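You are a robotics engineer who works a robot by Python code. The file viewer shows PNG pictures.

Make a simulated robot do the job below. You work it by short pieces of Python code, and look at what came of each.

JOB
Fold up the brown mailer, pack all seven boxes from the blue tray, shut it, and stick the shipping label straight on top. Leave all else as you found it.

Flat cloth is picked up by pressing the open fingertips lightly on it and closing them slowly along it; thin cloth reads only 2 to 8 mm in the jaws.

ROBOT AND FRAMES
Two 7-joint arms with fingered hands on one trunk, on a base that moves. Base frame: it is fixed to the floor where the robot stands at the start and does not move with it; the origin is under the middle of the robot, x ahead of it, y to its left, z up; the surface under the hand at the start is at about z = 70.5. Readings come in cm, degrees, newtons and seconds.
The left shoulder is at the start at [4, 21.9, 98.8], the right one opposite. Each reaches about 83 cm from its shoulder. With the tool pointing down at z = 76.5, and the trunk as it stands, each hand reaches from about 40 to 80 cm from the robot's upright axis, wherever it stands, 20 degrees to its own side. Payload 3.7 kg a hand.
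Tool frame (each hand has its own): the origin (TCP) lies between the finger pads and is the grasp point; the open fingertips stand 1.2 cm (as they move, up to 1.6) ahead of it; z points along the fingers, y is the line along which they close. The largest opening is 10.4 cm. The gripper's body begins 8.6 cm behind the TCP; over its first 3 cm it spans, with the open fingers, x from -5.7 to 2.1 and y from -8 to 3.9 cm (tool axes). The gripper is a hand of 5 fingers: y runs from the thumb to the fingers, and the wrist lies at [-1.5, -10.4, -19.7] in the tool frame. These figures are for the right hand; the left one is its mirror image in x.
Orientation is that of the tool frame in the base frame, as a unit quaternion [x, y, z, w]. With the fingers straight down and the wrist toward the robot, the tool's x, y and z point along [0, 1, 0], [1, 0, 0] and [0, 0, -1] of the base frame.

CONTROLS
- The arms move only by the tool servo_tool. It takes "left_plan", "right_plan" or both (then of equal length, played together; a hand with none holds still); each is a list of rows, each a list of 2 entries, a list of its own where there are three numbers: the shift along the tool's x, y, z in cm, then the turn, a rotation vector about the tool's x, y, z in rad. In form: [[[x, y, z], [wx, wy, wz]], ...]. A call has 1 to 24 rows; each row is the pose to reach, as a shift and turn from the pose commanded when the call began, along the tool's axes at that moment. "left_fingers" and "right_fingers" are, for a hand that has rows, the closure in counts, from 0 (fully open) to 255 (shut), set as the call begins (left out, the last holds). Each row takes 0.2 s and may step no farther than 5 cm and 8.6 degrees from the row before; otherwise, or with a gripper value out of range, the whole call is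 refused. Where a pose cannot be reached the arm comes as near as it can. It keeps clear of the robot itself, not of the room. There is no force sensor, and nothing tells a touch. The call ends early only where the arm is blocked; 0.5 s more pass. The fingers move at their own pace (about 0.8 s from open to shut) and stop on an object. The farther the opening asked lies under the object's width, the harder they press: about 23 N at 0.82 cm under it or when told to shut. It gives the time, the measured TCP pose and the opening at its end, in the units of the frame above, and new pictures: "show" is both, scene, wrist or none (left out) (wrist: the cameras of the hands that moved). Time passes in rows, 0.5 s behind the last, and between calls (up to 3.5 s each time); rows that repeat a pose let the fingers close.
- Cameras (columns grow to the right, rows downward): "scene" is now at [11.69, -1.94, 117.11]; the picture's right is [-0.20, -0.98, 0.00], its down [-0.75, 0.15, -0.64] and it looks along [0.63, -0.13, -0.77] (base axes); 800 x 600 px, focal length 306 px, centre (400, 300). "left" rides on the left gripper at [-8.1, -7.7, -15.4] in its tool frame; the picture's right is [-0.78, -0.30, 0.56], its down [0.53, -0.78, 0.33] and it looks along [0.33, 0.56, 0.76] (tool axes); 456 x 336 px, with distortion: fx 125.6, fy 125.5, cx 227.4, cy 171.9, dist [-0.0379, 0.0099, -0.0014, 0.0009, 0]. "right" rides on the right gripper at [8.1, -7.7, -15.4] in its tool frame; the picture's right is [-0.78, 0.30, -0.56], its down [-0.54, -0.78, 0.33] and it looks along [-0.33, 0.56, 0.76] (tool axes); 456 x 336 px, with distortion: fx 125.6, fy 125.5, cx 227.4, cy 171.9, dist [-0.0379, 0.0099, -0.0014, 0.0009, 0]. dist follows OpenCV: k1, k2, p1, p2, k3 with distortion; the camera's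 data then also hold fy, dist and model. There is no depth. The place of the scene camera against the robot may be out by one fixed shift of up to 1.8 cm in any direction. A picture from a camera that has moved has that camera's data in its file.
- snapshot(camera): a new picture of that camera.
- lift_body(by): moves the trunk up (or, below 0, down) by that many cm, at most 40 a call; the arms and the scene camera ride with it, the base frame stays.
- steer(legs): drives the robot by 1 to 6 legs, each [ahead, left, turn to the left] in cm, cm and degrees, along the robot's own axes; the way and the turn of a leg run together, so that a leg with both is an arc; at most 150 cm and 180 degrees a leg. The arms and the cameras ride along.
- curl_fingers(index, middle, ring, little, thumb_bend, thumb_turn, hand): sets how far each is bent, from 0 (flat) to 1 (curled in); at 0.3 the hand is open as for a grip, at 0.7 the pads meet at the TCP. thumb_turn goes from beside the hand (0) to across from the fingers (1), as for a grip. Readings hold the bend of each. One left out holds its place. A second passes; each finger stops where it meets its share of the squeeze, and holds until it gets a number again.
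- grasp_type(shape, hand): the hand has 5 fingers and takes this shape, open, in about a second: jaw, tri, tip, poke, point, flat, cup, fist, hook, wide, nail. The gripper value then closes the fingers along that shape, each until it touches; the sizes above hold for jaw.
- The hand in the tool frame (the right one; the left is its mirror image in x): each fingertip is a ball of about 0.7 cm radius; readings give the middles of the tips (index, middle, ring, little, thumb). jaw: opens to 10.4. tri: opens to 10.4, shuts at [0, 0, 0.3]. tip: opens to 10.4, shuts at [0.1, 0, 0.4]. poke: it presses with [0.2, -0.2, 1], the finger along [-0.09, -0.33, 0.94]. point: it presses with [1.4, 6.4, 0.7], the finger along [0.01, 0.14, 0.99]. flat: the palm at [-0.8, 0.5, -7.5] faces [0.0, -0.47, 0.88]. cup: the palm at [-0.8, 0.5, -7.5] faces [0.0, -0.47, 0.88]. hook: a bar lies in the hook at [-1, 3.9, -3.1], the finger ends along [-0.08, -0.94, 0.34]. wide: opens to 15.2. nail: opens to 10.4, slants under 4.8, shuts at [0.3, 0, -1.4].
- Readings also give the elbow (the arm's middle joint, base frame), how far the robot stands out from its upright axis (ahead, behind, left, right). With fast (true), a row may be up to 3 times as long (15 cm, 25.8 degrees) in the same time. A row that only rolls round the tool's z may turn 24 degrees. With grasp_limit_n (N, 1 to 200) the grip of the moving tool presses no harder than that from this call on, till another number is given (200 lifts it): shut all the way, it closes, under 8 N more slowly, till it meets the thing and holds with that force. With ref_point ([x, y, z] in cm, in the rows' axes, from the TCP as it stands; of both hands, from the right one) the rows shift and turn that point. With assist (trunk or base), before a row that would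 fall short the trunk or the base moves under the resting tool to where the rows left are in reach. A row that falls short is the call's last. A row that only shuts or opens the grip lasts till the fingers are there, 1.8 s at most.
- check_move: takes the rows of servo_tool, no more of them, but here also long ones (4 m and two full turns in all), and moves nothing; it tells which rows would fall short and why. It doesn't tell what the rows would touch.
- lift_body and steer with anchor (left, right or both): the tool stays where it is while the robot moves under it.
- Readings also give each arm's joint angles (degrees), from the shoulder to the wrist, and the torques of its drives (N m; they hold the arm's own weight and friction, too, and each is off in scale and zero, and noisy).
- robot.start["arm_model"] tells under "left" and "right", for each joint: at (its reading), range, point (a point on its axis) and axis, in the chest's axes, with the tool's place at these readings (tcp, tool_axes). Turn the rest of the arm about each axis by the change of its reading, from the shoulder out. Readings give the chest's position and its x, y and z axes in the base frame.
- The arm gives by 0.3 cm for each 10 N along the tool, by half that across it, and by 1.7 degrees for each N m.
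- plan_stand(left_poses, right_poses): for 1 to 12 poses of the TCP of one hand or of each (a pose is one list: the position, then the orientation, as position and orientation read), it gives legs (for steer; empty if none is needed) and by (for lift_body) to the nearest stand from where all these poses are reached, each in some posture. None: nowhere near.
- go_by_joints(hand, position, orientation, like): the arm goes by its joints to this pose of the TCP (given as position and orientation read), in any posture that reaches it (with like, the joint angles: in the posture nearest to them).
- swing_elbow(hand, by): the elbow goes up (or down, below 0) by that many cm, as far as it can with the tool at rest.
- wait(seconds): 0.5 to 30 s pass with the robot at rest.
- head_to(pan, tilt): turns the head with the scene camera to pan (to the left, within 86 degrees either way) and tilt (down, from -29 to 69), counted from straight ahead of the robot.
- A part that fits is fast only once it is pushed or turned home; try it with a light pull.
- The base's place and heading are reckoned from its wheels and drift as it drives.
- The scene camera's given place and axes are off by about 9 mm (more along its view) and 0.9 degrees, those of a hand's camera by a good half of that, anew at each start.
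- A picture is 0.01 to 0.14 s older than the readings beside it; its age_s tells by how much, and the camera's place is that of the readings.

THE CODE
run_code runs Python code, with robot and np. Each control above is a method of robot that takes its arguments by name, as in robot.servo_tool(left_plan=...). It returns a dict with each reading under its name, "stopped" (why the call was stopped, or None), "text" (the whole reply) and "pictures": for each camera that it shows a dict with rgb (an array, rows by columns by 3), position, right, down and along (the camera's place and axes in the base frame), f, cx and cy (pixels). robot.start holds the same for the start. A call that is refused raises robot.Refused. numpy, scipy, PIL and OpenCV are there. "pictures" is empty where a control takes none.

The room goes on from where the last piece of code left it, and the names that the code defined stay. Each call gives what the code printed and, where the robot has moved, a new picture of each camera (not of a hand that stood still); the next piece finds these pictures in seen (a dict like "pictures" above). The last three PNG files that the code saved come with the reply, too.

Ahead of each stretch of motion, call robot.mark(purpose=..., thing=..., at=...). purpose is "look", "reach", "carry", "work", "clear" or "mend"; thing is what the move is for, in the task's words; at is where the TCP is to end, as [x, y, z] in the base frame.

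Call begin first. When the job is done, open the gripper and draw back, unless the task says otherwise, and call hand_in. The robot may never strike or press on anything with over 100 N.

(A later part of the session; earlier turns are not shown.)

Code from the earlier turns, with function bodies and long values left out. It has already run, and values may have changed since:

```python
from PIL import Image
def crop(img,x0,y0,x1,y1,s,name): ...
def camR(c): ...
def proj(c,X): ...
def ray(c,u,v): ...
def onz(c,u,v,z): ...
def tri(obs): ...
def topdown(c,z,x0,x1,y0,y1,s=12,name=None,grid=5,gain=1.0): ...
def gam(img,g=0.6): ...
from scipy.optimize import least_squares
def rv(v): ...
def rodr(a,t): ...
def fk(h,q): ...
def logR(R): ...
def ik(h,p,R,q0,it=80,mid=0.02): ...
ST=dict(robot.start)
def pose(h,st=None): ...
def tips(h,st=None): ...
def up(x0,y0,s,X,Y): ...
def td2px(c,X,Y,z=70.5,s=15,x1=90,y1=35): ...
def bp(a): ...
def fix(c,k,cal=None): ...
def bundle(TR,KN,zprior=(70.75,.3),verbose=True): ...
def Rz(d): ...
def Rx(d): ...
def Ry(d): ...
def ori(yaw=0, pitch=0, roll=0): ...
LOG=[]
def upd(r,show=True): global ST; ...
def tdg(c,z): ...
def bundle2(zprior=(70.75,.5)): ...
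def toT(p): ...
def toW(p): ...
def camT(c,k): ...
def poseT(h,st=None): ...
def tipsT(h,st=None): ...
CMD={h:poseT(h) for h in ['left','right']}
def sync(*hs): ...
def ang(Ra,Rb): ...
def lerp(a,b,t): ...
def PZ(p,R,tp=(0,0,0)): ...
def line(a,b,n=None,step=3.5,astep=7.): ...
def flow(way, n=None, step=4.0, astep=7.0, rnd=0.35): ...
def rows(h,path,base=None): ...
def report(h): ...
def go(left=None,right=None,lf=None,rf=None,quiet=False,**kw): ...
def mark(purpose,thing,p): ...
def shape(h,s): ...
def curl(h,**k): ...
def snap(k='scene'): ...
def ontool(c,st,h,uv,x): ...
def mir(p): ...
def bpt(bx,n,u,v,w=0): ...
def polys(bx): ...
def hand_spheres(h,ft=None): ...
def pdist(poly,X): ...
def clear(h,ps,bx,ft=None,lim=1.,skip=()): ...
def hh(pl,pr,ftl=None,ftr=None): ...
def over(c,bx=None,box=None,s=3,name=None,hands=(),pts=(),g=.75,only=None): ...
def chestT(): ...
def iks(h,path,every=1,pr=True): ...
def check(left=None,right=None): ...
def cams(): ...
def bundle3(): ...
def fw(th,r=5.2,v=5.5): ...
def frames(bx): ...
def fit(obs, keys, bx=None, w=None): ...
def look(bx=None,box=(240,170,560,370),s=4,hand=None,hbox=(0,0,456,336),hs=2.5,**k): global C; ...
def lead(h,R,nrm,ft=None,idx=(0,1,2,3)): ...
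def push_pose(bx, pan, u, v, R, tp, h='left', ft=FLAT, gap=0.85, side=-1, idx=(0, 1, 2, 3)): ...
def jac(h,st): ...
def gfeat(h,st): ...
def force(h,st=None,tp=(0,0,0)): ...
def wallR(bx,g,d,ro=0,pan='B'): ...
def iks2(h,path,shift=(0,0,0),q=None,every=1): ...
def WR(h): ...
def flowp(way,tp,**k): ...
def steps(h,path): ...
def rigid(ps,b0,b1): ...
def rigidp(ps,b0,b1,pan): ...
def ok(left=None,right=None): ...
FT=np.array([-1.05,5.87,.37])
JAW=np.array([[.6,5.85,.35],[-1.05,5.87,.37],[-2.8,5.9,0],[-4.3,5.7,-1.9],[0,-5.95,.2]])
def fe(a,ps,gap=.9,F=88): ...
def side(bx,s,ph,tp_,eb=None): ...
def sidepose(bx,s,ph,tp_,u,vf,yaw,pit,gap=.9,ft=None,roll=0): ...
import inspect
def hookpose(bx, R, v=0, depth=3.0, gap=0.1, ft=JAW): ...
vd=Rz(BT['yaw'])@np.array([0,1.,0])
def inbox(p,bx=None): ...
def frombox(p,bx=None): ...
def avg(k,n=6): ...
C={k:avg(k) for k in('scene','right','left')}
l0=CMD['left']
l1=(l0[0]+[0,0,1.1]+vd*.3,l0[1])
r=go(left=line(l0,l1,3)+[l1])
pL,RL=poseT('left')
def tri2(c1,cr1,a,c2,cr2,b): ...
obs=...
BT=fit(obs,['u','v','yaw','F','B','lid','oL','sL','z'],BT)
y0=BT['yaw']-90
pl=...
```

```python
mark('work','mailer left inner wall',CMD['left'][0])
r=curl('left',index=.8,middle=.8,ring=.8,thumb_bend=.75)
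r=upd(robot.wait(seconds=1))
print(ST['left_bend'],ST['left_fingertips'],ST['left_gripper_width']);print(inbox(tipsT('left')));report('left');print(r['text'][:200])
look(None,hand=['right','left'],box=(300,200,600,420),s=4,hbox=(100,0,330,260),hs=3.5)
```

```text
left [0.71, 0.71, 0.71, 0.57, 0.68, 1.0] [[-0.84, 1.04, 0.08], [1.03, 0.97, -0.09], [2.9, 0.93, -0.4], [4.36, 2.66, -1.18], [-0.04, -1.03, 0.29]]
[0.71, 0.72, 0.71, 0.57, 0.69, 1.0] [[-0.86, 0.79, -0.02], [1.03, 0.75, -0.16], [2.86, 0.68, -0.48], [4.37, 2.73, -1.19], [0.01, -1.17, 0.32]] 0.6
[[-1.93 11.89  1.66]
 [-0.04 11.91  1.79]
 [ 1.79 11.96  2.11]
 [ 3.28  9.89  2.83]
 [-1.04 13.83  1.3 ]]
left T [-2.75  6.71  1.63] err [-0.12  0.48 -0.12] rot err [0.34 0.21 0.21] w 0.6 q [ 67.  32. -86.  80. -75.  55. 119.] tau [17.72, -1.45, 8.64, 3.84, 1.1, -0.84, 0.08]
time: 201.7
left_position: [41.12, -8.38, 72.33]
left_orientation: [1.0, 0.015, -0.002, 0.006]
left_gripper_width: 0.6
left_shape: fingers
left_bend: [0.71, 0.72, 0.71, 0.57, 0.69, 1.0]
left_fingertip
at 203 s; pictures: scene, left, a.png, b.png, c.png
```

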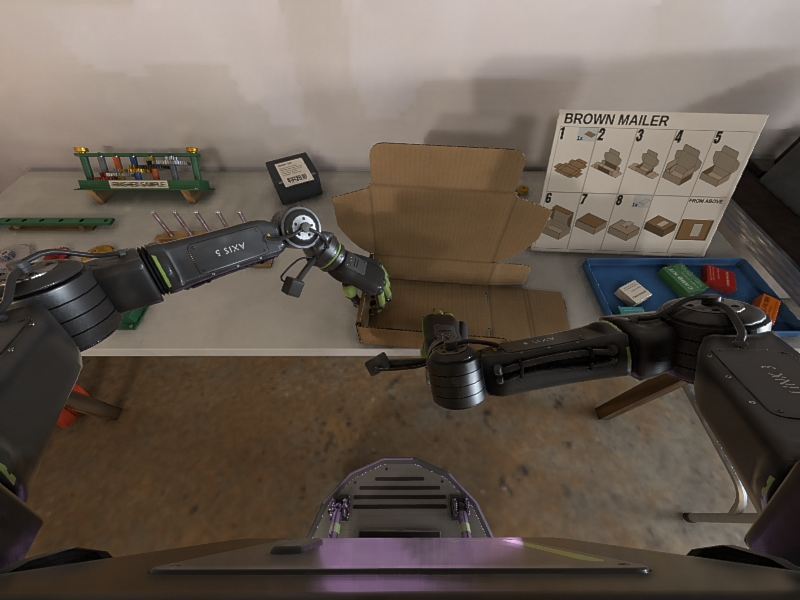

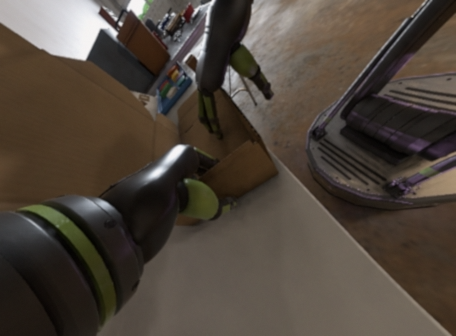

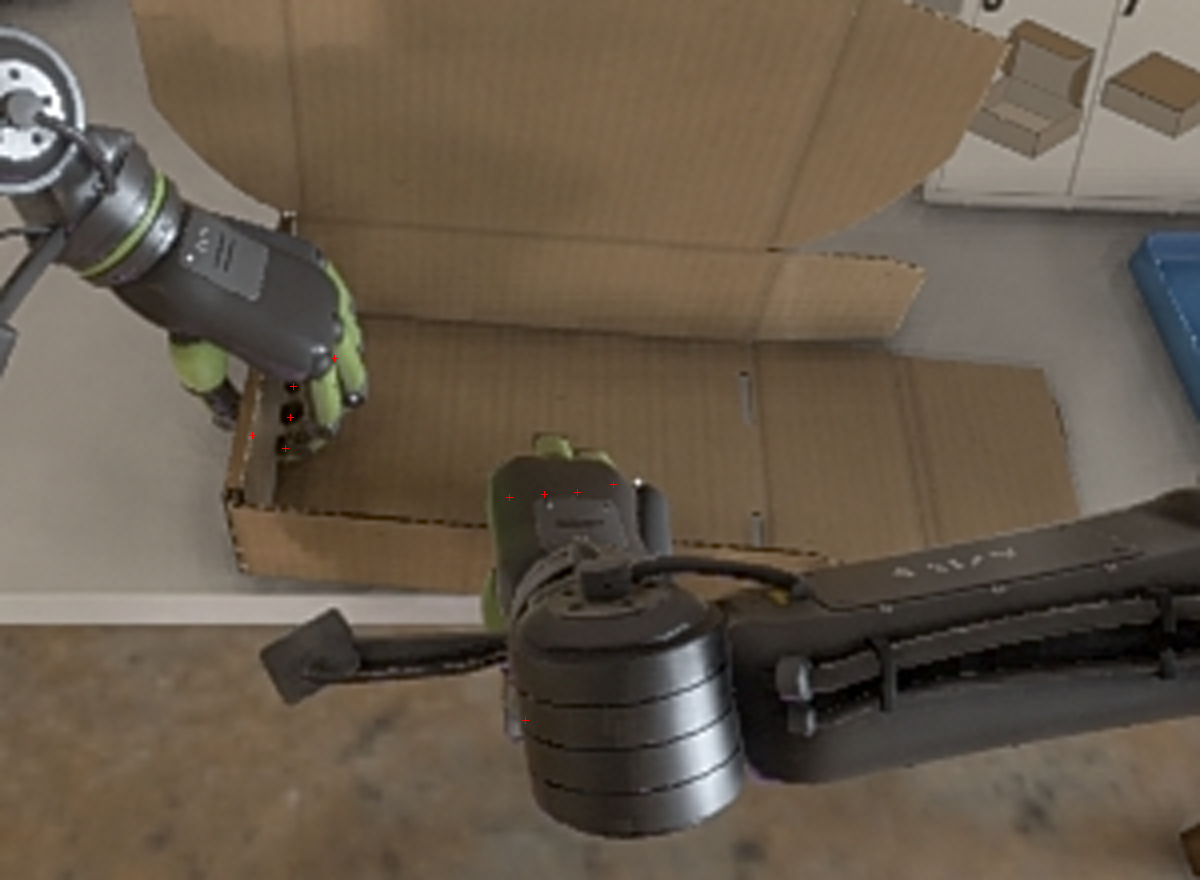

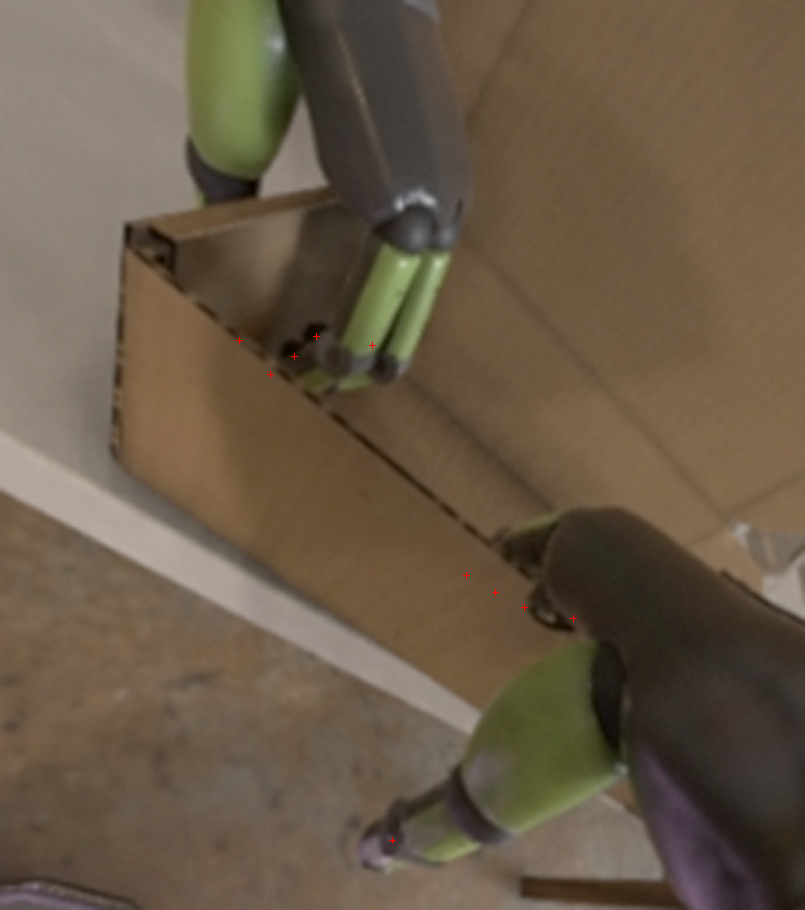

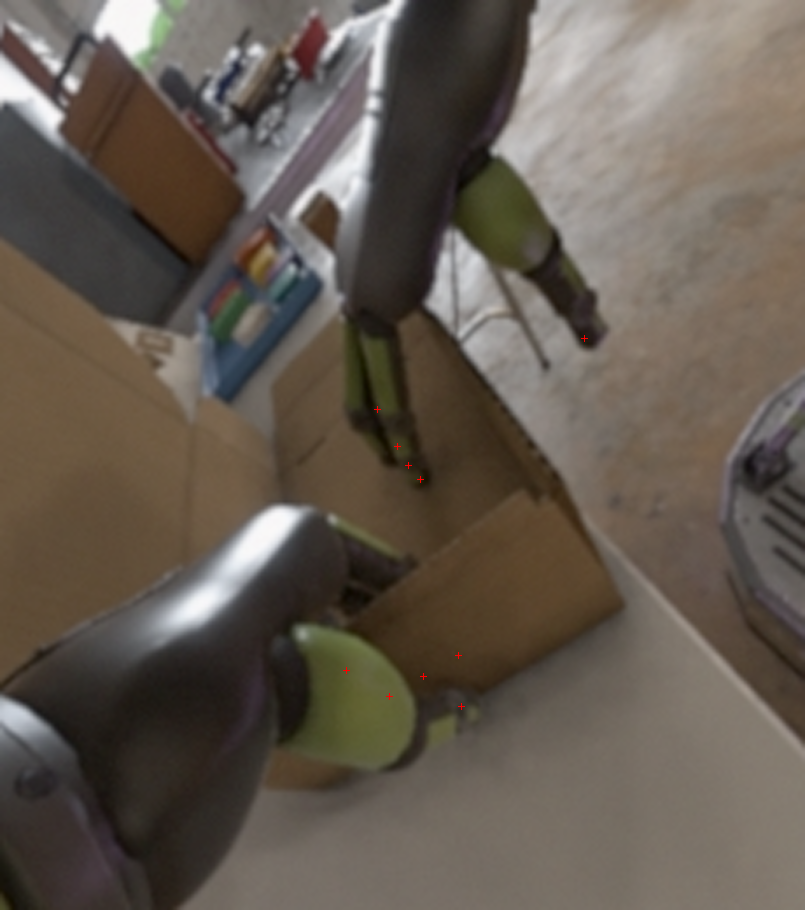

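```python
print(LOG[-2]['text'][-500:]);print('----');print([k for k in LOG[-2] if k not in LOG[-8]], [l['text'][:0] for l in LOG[-3:]], ['click' in l['text'].lower() for l in LOG[-12:]])
C={k:avg(k) for k in('scene','right','left')}
over(C['right'],None,(120,40,220,140),10,'a.png',g=.6)
over(C['scene'],None,(345,245,425,350),10,'b.png',g=.6)
over(C['left'],None,(180,110,300,240),8,'c.png',g=.6);
```

```text
.03], [-4.34, 5.58, -1.92], [-0.07, -5.88, 0.13]]
right_joint angles: [58.2, 29.7, -101.3, 123.1, 10.1, -92.7, 102.1]
right_joint torques: [3.27, 2.2, -0.58, 1.18, 2.43, -0.02, -0.21]
right_elbow: [28.08, -53.02, 94.4]
trunk travel left (down, up): [-33.4, 13.7]
robot x, y, heading: [-4.54, -21.62, 8.1]
stands out: [55.3, 38.3, 44.3, 42.3]
chest position: [-4.53, -21.33, 109.58]
chest axes: [[0.9906, 0.1368, -0.0007], [-0.1368, 0.9906, -0.0011], [0.0006, 0.0012, 1.0]]
head pan, tilt: [0.1, 55.0]
----
[] ['', '', ''] [False, False, False, False, False, False, False, False, False, False, False, False]
at 208 s; pictures: a.png, b.png, c.png
```

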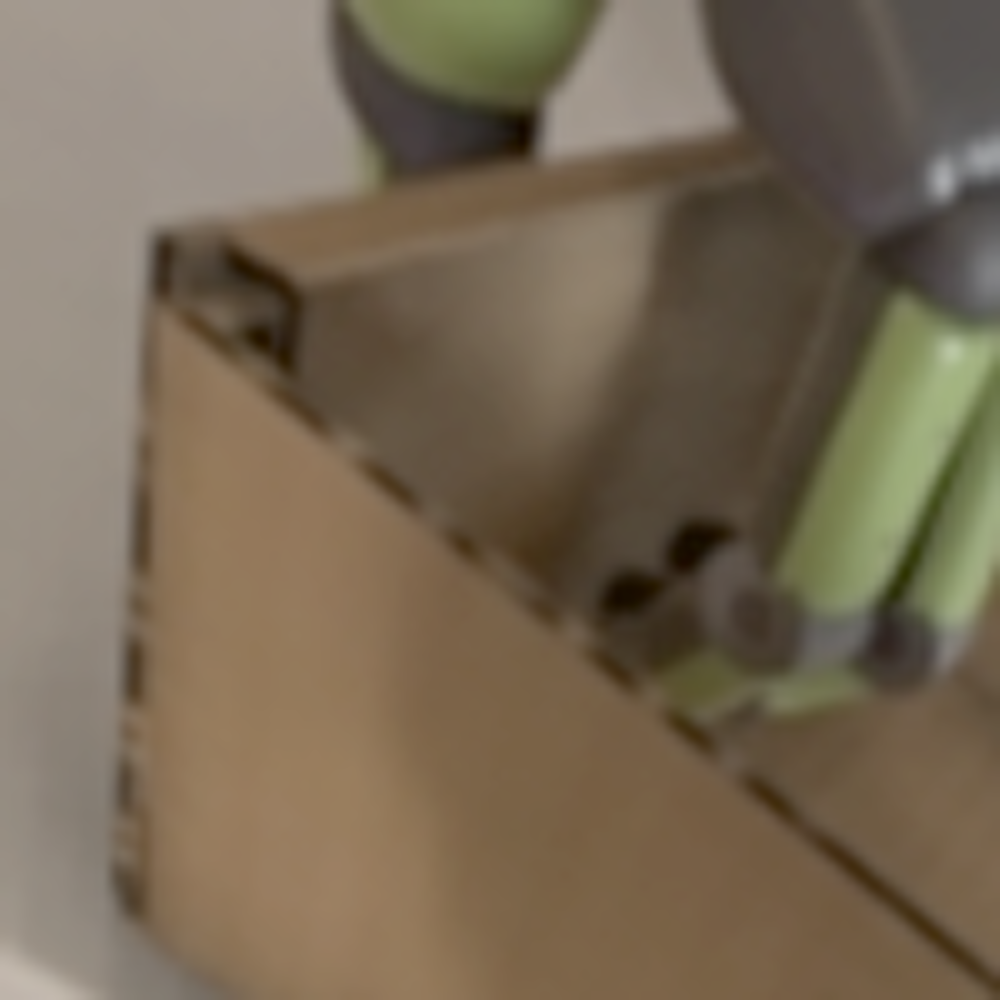

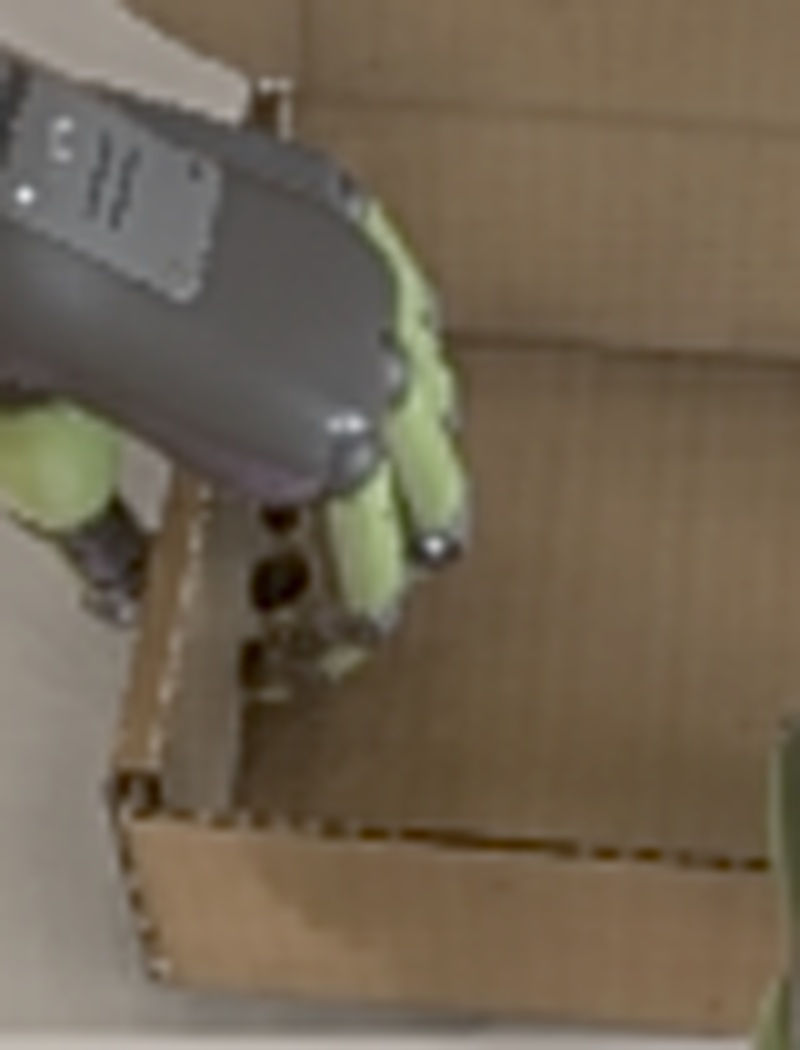

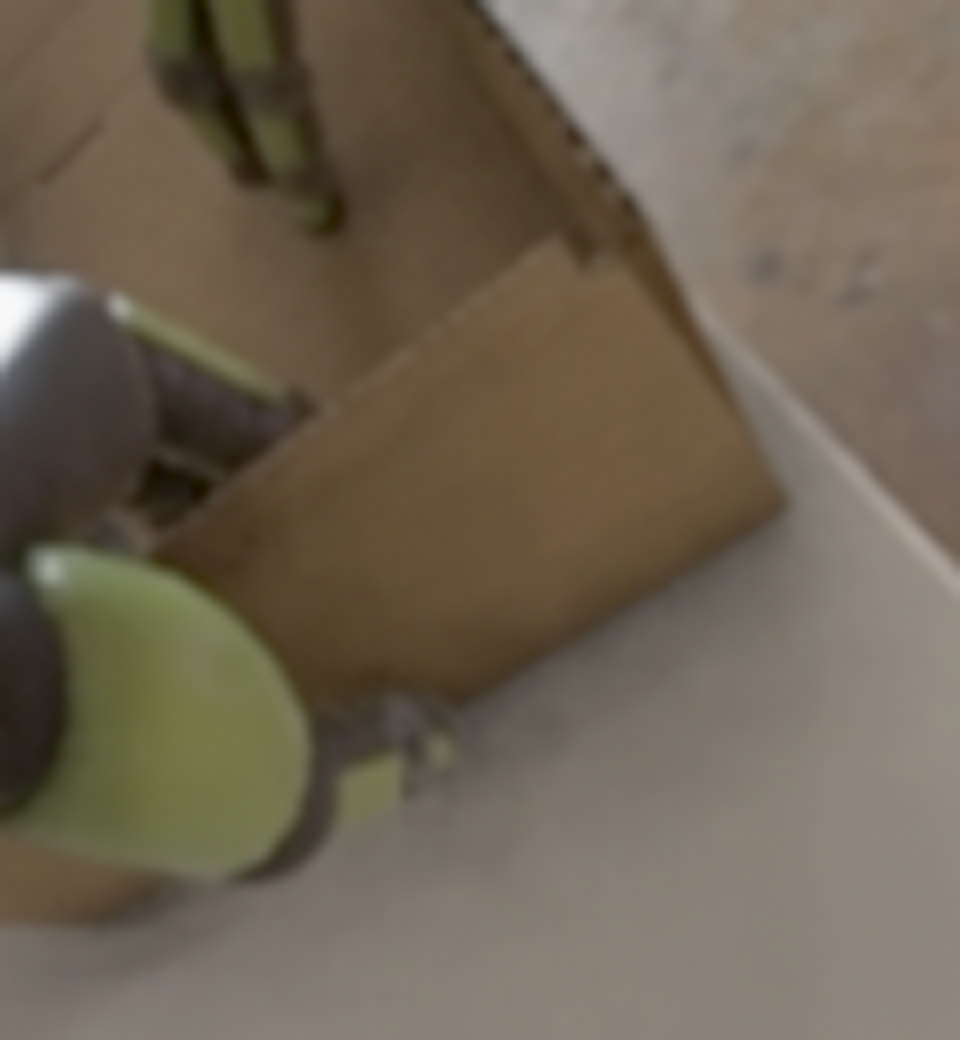

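```python
obs=[(C['scene'],(300,200,4),[('F',-16.35,-12.9,820,552),('base',8.6,-12.9,752,341),('B',16.4,-12.5,783,251),('iR',8,-29.25,1041,369),('wR',30.2,-18.9,1008,42)]),
(C['scene'],(345,245,10),[('oL',-8.65,21.05,117,780),('sL',-8.3,21.7,152,775),('sL',8.3,21.7,285,90),('oL',8.75,21.05,255,90),('base',-8.65,13.2,155,975),('F',-16.35,12.9,132,815)]),
(C['right'],(120,40,10),[('oL',-8.65,21.05,160,235),('sL',-8.3,21.05,222,237),('sL',-8.3,21.7,292,287),('F',-16.35,12.9,168,303),('base',-8.65,13.2,125,905)]),
(C['left'],(180,110,8),[('sL',-8.3,21.7,555,240),('oL',-8.65,21.05,618,262),('base',-8.65,13.3,790,502),('base',8.7,13.3,95,922)])]
BT=fit(obs,['u','v','yaw','F','B','lid','oL','sL','z'],{**BT,'sL':80});BT['iL']=180-BT['sL']
print(inbox(tipsT('left')),inbox(bpt(BT,'iL',0,21.7)),inbox(bpt(BT,'iL',0,29.25)))
over(C['right'],BT,(120,40,220,140),10,'a.png',g=.6,only=['oL','sL','iL','F'])
over(C['left'],BT,(180,110,300,240),8,'c.png',g=.6,only=['oL','sL','iL','F']);
```

```text
{'u': -2.86, 'v': -6.17, 'yaw': -4.98, 'F': 85.99, 'B': 89.77, 'lid': -0.08, 'oL': 89.77, 'sL': 81.9, 'z': -0.06} rms 1.00 max 2.9
[[-1.88 12.07  1.72]
 [ 0.01 12.08  1.85]
 [ 1.84 12.13  2.17]
 [ 3.33 10.07  2.89]
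 [-0.98 14.01  1.36]] [ 0.   12.59  7.94] [ 0.   12.56  0.39]
at 208 s; pictures: a.png, c.png
```

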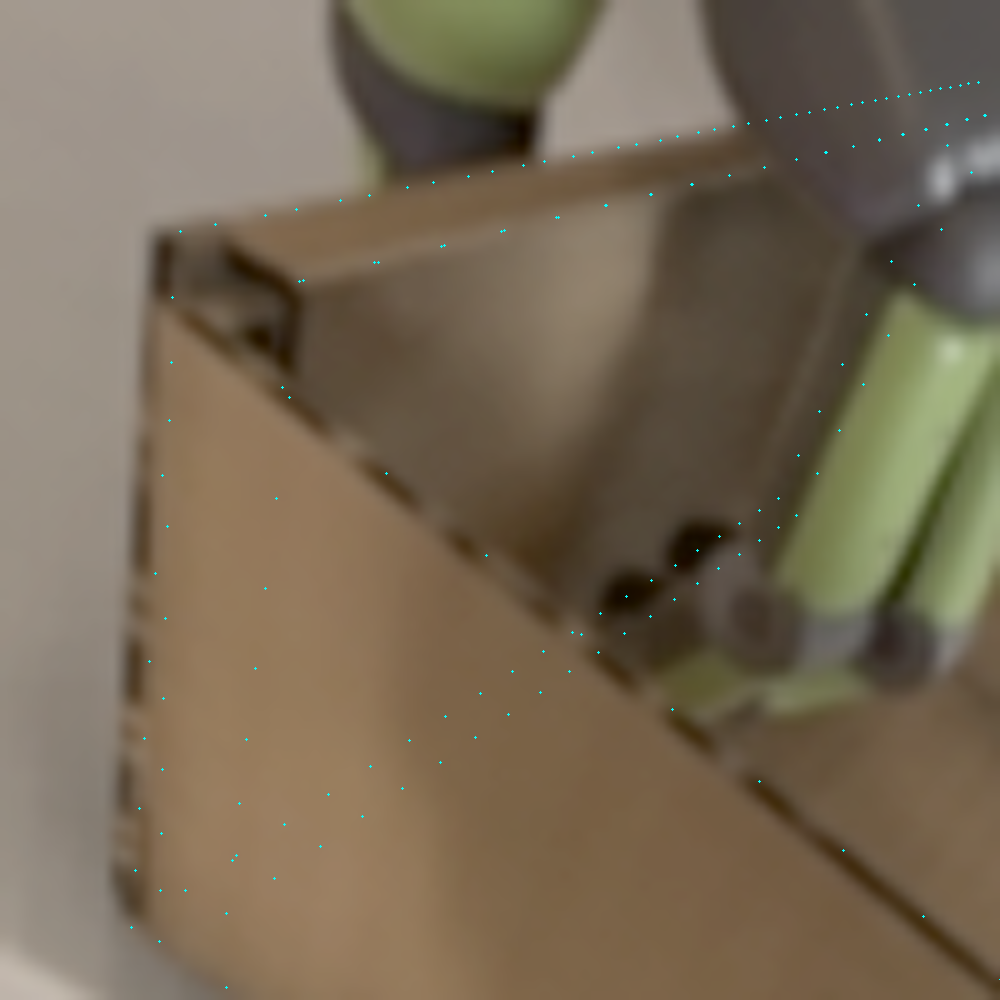

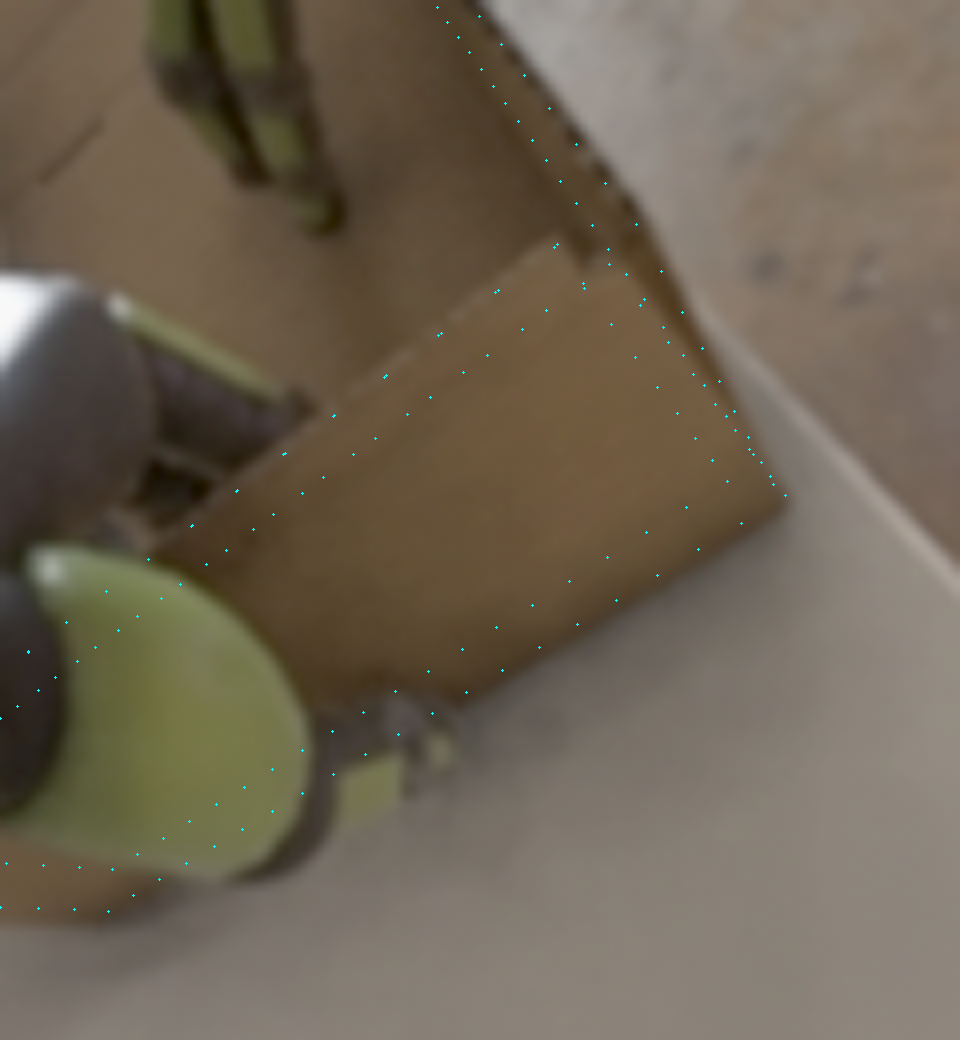

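```python
BT['z']=0.
vd=Rz(BT['yaw'])@np.array([0,1.,0]);ud=Rz(BT['yaw'])@np.array([1.,0,0])
l0=CMD['left'];l1=(l0[0]+[0,0,-1.0]+vd*.25,ori(y0-1,-3))
mark('work','mailer left inner wall',l1[0])
r=go(left=line(l0,l1,3)+[l1])
print(ST['left_bend'],ST['left_fingertips'],ST['left_gripper_width']);print(inbox(tipsT('left')));print([k for k in r if k not in LOG[-3]],'click' in r['text'].lower())
C={k:avg(k,3) for k in('scene','right','left')}
over(C['right'],None,(120,40,220,140),10,'a.png',g=.6)
over(C['left'],None,(180,110,300,240),8,'c.png',g=.6);
```

```text
left T [-2.66  6.5   1.55] err [-0.05  0.02  0.8 ] rot err [ 0.06 -0.27 -0.26] w 0.59 q [ 68.  31. -89.  80. -78.  56. 122.] tau [12.93, -0.43, 4.34, 2.07, -0.26, -0.74, -0.08]
[0.72, 0.72, 0.72, 0.57, 0.69, 1.0] [[-0.79, 0.69, -0.08], [1.08, 0.61, -0.35], [2.87, 0.65, -0.59], [4.37, 2.73, -1.19], [-0.02, -1.22, 0.46]] 0.59
[[-1.7  11.96  1.59]
 [ 0.17 11.99  1.87]
 [ 1.95 11.89  2.12]
 [ 3.4   9.75  2.61]
 [-0.89 13.88  1.16]]
["left joints allow a turn about the tool's z of", 'pictures'] False
at 210 s; pictures: scene, left, a.png, c.png
```

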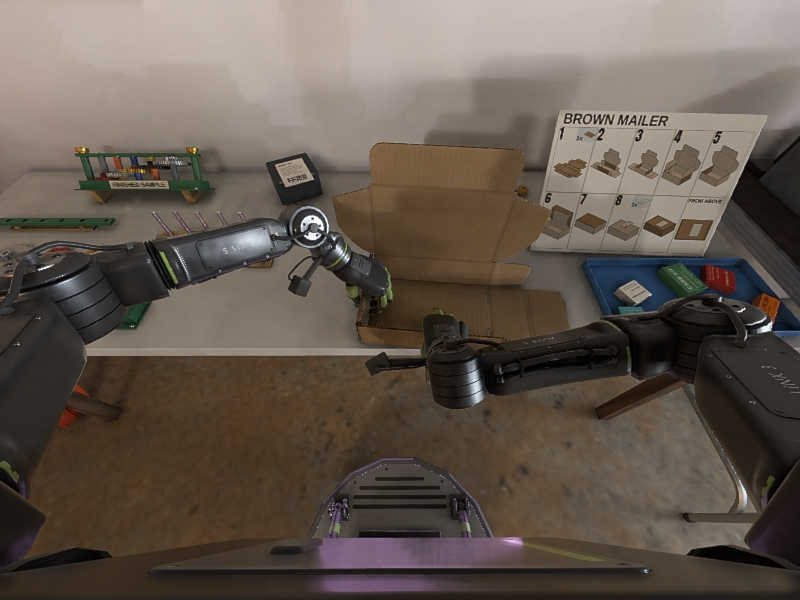

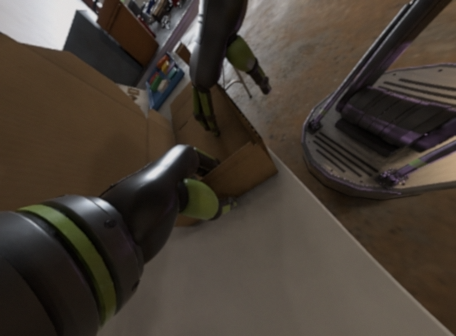

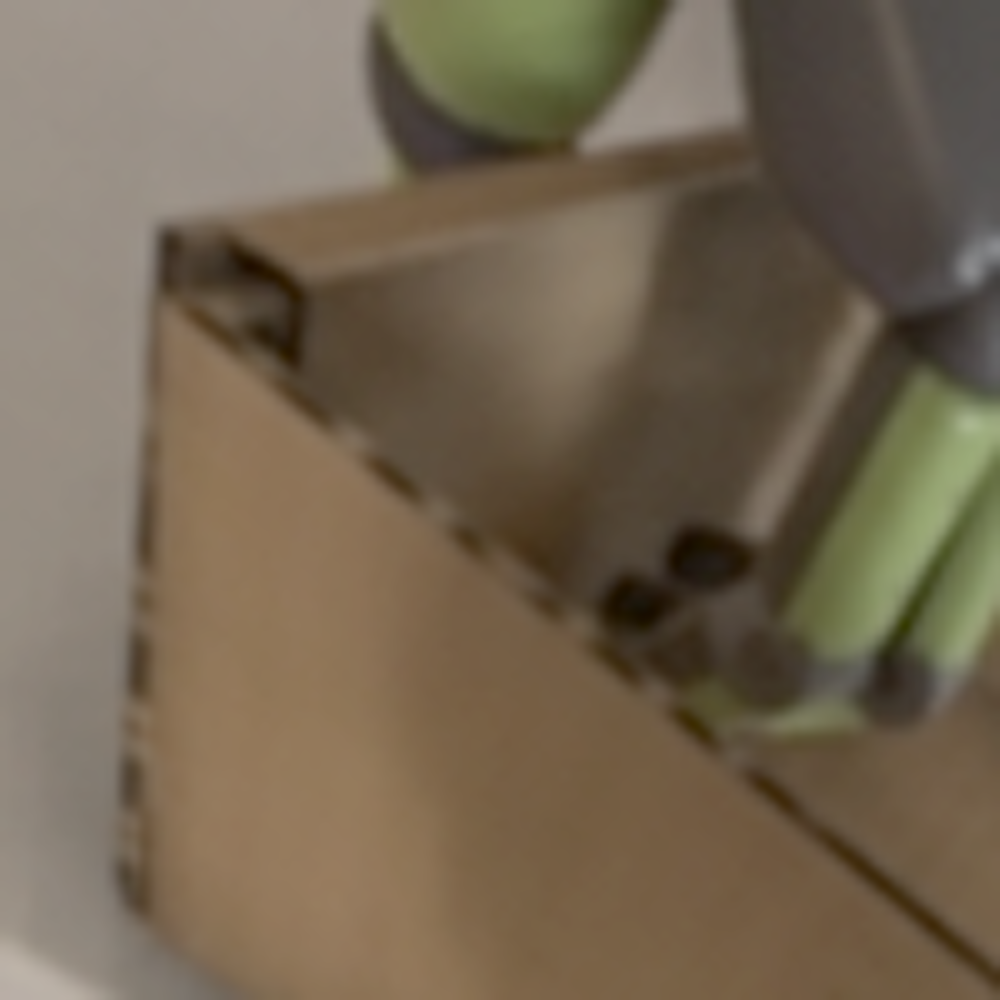

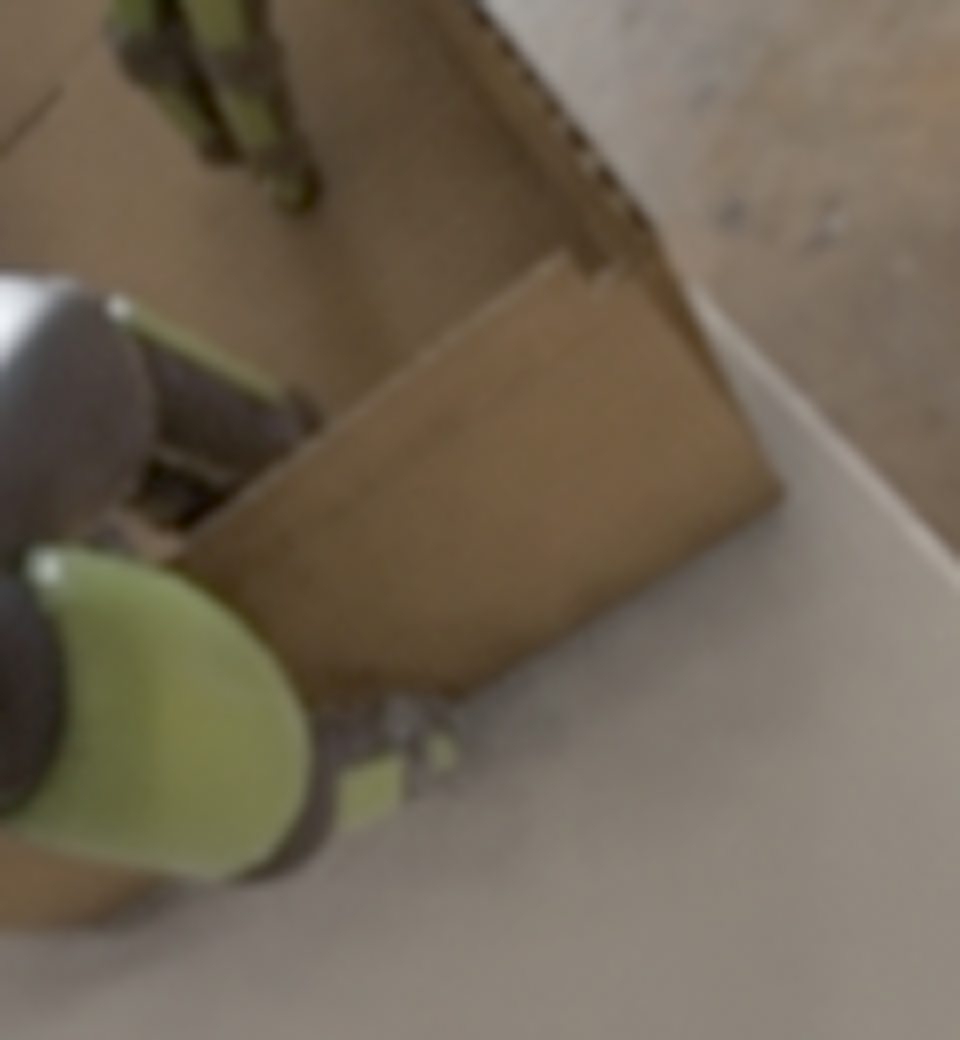

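```python
print(ST['right_fingertips'],ST['right_bend'])
c0=CMD['right']
for yw,pt in[(0,-12),(10,-8),(15,0),(25,-8)]:
    R=ori(BT['yaw']+yw,pt)
    e=PZ(frombox([-6.2,12.8,8.75]),R,FT)
    w=[c0,(c0[0]+[0,0.5,10.5],c0[1]),(e[0]+[0,-1.5,2.5],R),e]
    path=flow(w)
    print(yw,pt,hh(CMD['left'],e,None,JAW),clear('right',e,BT,JAW,1.))
    iks('right',path,every=30)
```

```text
[[0.66, 5.75, 0.4], [-1.16, 6.04, 0.32], [-2.8, 5.97, -0.03], [-4.34, 5.58, -1.92], [-0.07, -5.88, 0.13]] [0.32, 0.3, 0.3, 0.31, 0.35, 0.97]
0 -12 (np.float64(1.6), 'palm', 'mid') ['eFL/mid 0.3', 'oL/mid 0.2', 'sL/mid 0.0', 'iL/mid 0.0']
0 e0.0 m18(j6) [ 44.  30. -82. 125.   8. -97.  86.] elbow [-26. -36.  19.]
7 e0.0 m24(j2) [  89.    1. -103.  105.   62.  -87.  113.] elbow [-14. -20.  38.]
10 -8 (np.float64(1.8), 'palm', 'rng') ['eFL/mid 0.3', 'oL/mid 0.2', 'sL/mid 0.0', 'iL/mid 0.0']
0 e0.0 m18(j6) [ 44.  30. -82. 124.   8. -97.  86.] elbow [-26. -36.  19.]
7 e0.0 m27(j2) [  86.    4. -102.  111.   54.  -87.  106.] elbow [-14. -22.  37.]
15 0 (np.float64(1.8), 'palm', 'rng') ['eFL/mid 0.3', 'oL/mid 0.2', 'sL/mid 0.0', 'iL/mid 0.0']
0 e0.0 m18(j6) [ 45.  30. -83. 125.   9. -97.  87.] elbow [-26. -36.  19.]
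6 e0.0 m24(j6) [  81.    6. -103.  117.   39.  -91.  105.] elbow [-15. -24.  33.]
25 -8 (np.float64(1.3), 'palm', 'lit') ['eFL/mid 0.3', 'oL/mid 0.2', 'sL/mid 0.0', 'iL/mid 0.0']
0 e0.0 m18(j6) [ 44.  30. -82. 125.   8. -97.  86.] elbow [-26. -36.  19.]
7 e0.0 m29(j4) [ 82.  12. -99. 115.  50. -82.  89.] elbow [-15. -26.  35.]
at 210 s; pictures: none, as the robot has not moved
```

```python
Rp=ori(BT['yaw']+10,-8)
e=PZ(frombox([-6.2,12.8,9.6]),Rp,FT)
w=[c0,(c0[0]+[0,0.5,10.5],c0[1]),(e[0]+[0,-1.5,2.0],Rp),e]
path=flow(w)
for p in path: print(p[0].round(1),clear('right',p,BT,JAW,1.),hh(CMD['left'],p,None,JAW))
if ok(right=path):
    mark('reach','top of mailer left wall',e[0])
    go(right=path);report('left')
    print(inbox(tipsT('right')))
    C={k:avg(k,3) for k in('scene','right','left')}
    over(C['right'],BT,(180,110,300,230),8,'a.png',g=.6,hands=['right'],only=['sL','F'])
    over(C['left'],BT,(180,90,300,220),8,'c.png',g=.6,hands=['right'],only=['sL','F']);
```

```text
[-12.2  -6.2   2.5] [] (np.float64(7.3), 'idxP', 'idx')
[-12.2  -6.    6.4] [] (np.float64(7.4), 'midP', 'idx')
[-12.4  -4.3   9.9] [] (np.float64(6.7), 'palm', 'idx')
[-12.9  -0.6  11.3] [] (np.float64(3.7), 'palm', 'idx')
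[-13.4   3.2  12.1] [] (np.float64(2.2), 'palm', 'idx')
[-13.8   6.6  12.2] [] (np.float64(2.2), 'palm', 'mid')
[-13.8   7.7  10.8] ['sL/mid 0.9', 'iL/mid 0.9'] (np.float64(1.9), 'palm', 'rng')
right T [-13.66   7.84  10.92] err [0.1  0.18 0.14] rot err [-0.1 -0.   0. ] w 9.5 q [  72.    5.  -88.  112.   44. -101.   96.] tau [12.34, -0.31, 6.01, 2.05, -0.55, -0.08, -0.19]
left T [-2.54  6.45  1.31] err [ 0.07 -0.03  0.56] rot err [ 0.06 -0.27 -0.37] w 0.59 q [ 68.  31. -89.  80. -78.  56. 122.] tau [12.23, 0.85, 4.2, 1.12, -0.64, -0.51, -0.07]
[[ -6.53  14.65   9.72]
 [ -6.13  12.98   9.67]
 [ -5.66  11.29  10.12]
 [ -5.51   9.75  12.05]
 [-17.71  11.94  11.61]]
at 216 s; pictures: scene, right, a.png, c.png
```

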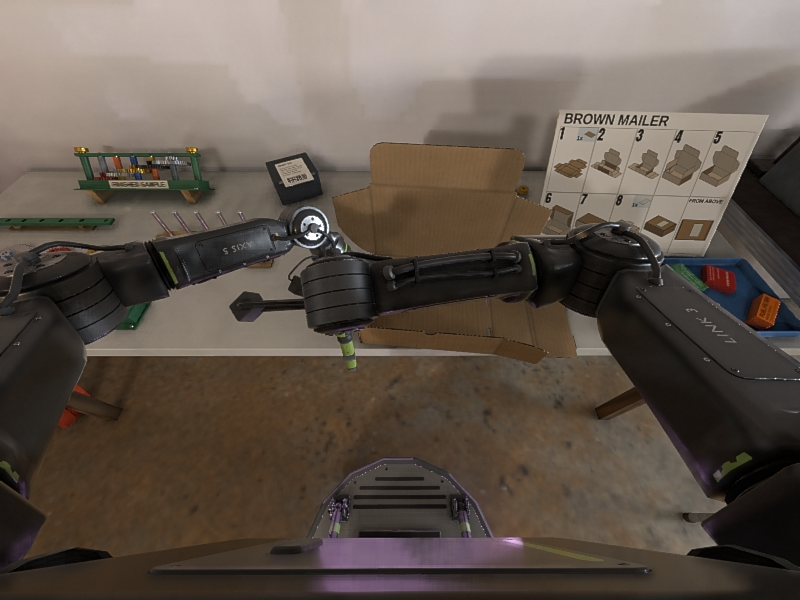

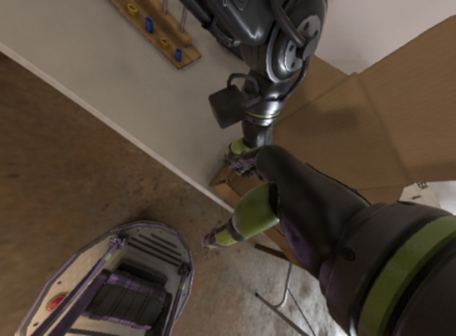

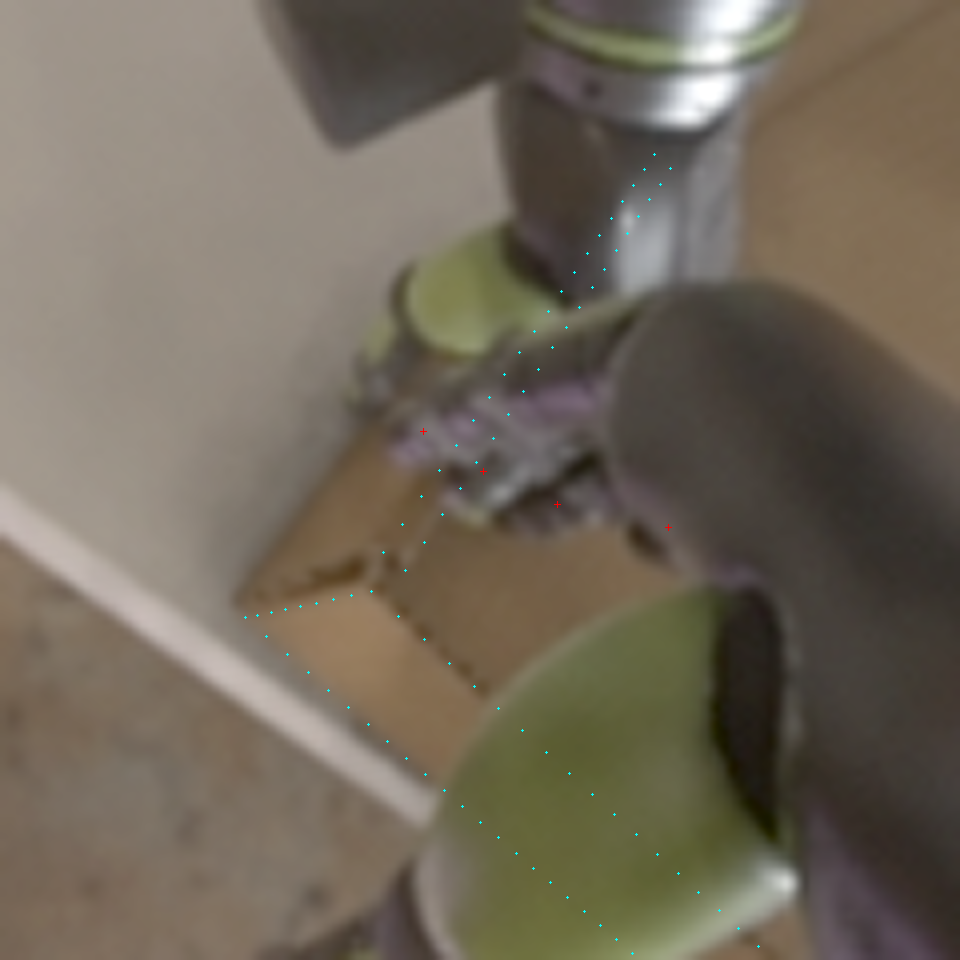

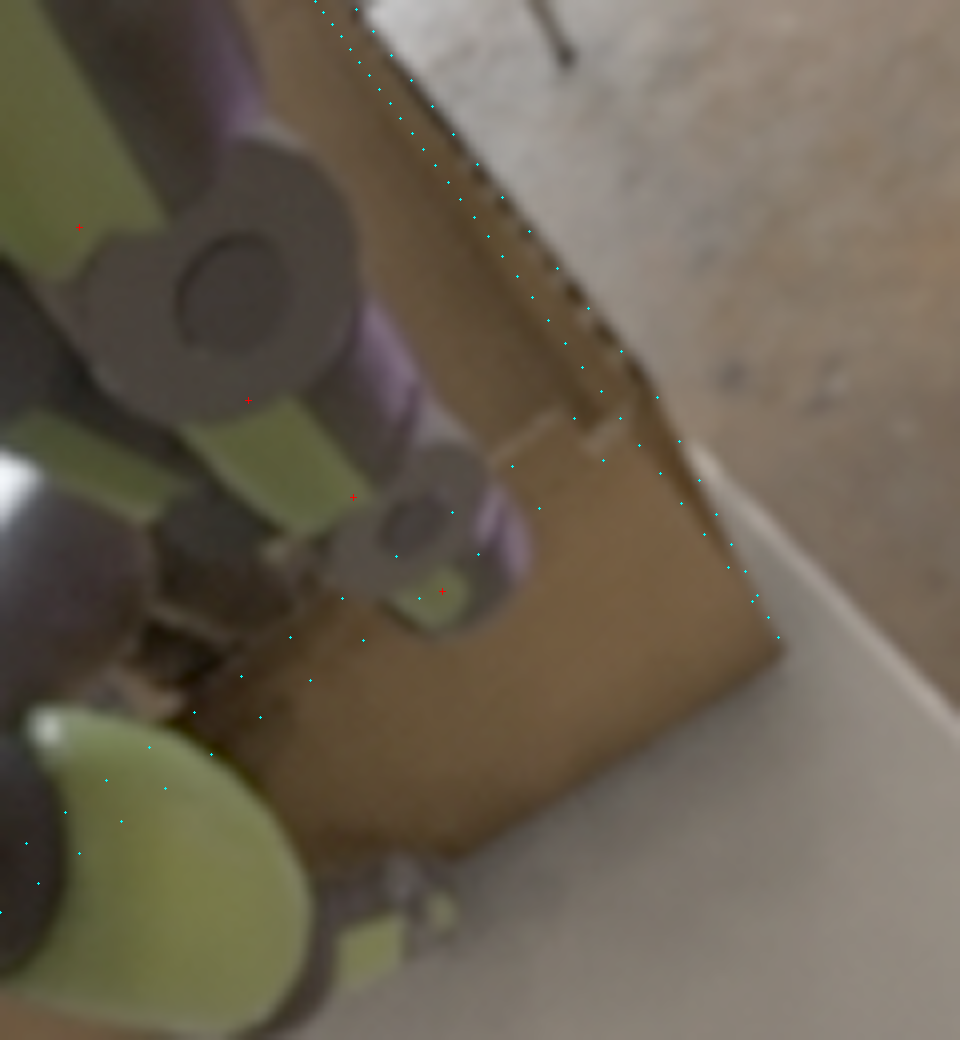

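```python
before=C['left']
e1=PZ(frombox([-6.2,12.6,8.7]),Rp,FT);e2=PZ(frombox([-6.2,12.6,7.55]),Rp,FT)
mark('work','top of mailer left wall',e2[0])
r=go(right=[e1]+line(e1,e2,2));report('left')
print(inbox(tipsT('right')),ST['right_fingertips'],[k for k in r if k not in LOG[-3]],'click' in r['text'].lower(),force('right'))
C={k:avg(k,3) for k in('right','left')}
over(C['right'],BT,(180,110,300,230),8,'a.png',g=.6,hands=['right'],only=['sL','F'])
Image.fromarray(np.hstack([over(c,None,(230,120,290,180),10,g=.6) for c in(before,C['left'])])).save('c.png')
```

```text
right T [-13.71   7.57   9.72] err [0.06 0.1  0.99] rot err [ 0.11 -2.04  0.15] w 9.26 q [  70.    6.  -90.  112.   40. -100.   96.] tau [6.34, 1.05, 1.22, 0.04, 1.0, -0.06, -0.17]
left T [-2.56  6.46  1.3 ] err [ 0.05 -0.02  0.55] rot err [ 0.05 -0.38 -0.37] w 0.6 q [ 68.  31. -89.  80. -78.  56. 122.] tau [12.62, 0.65, 4.21, 1.98, -0.25, -0.19, 0.05]
[[ -6.53  14.39   8.72]
 [ -6.27  12.58   8.84]
 [ -5.66  11.03   9.13]
 [ -5.58   9.48  11.06]
 [-17.76  11.64  10.2 ]] [[0.66, 5.75, 0.4], [-1.17, 5.68, 0.29], [-2.8, 5.97, -0.03], [-4.34, 5.58, -1.92], [-0.07, -5.88, 0.13]] ["right joints allow a turn about the tool's z of", 'pictures'] False [  3.29   0.05 -18.14]
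at 218 s; pictures: scene, right, a.png, c.png
```

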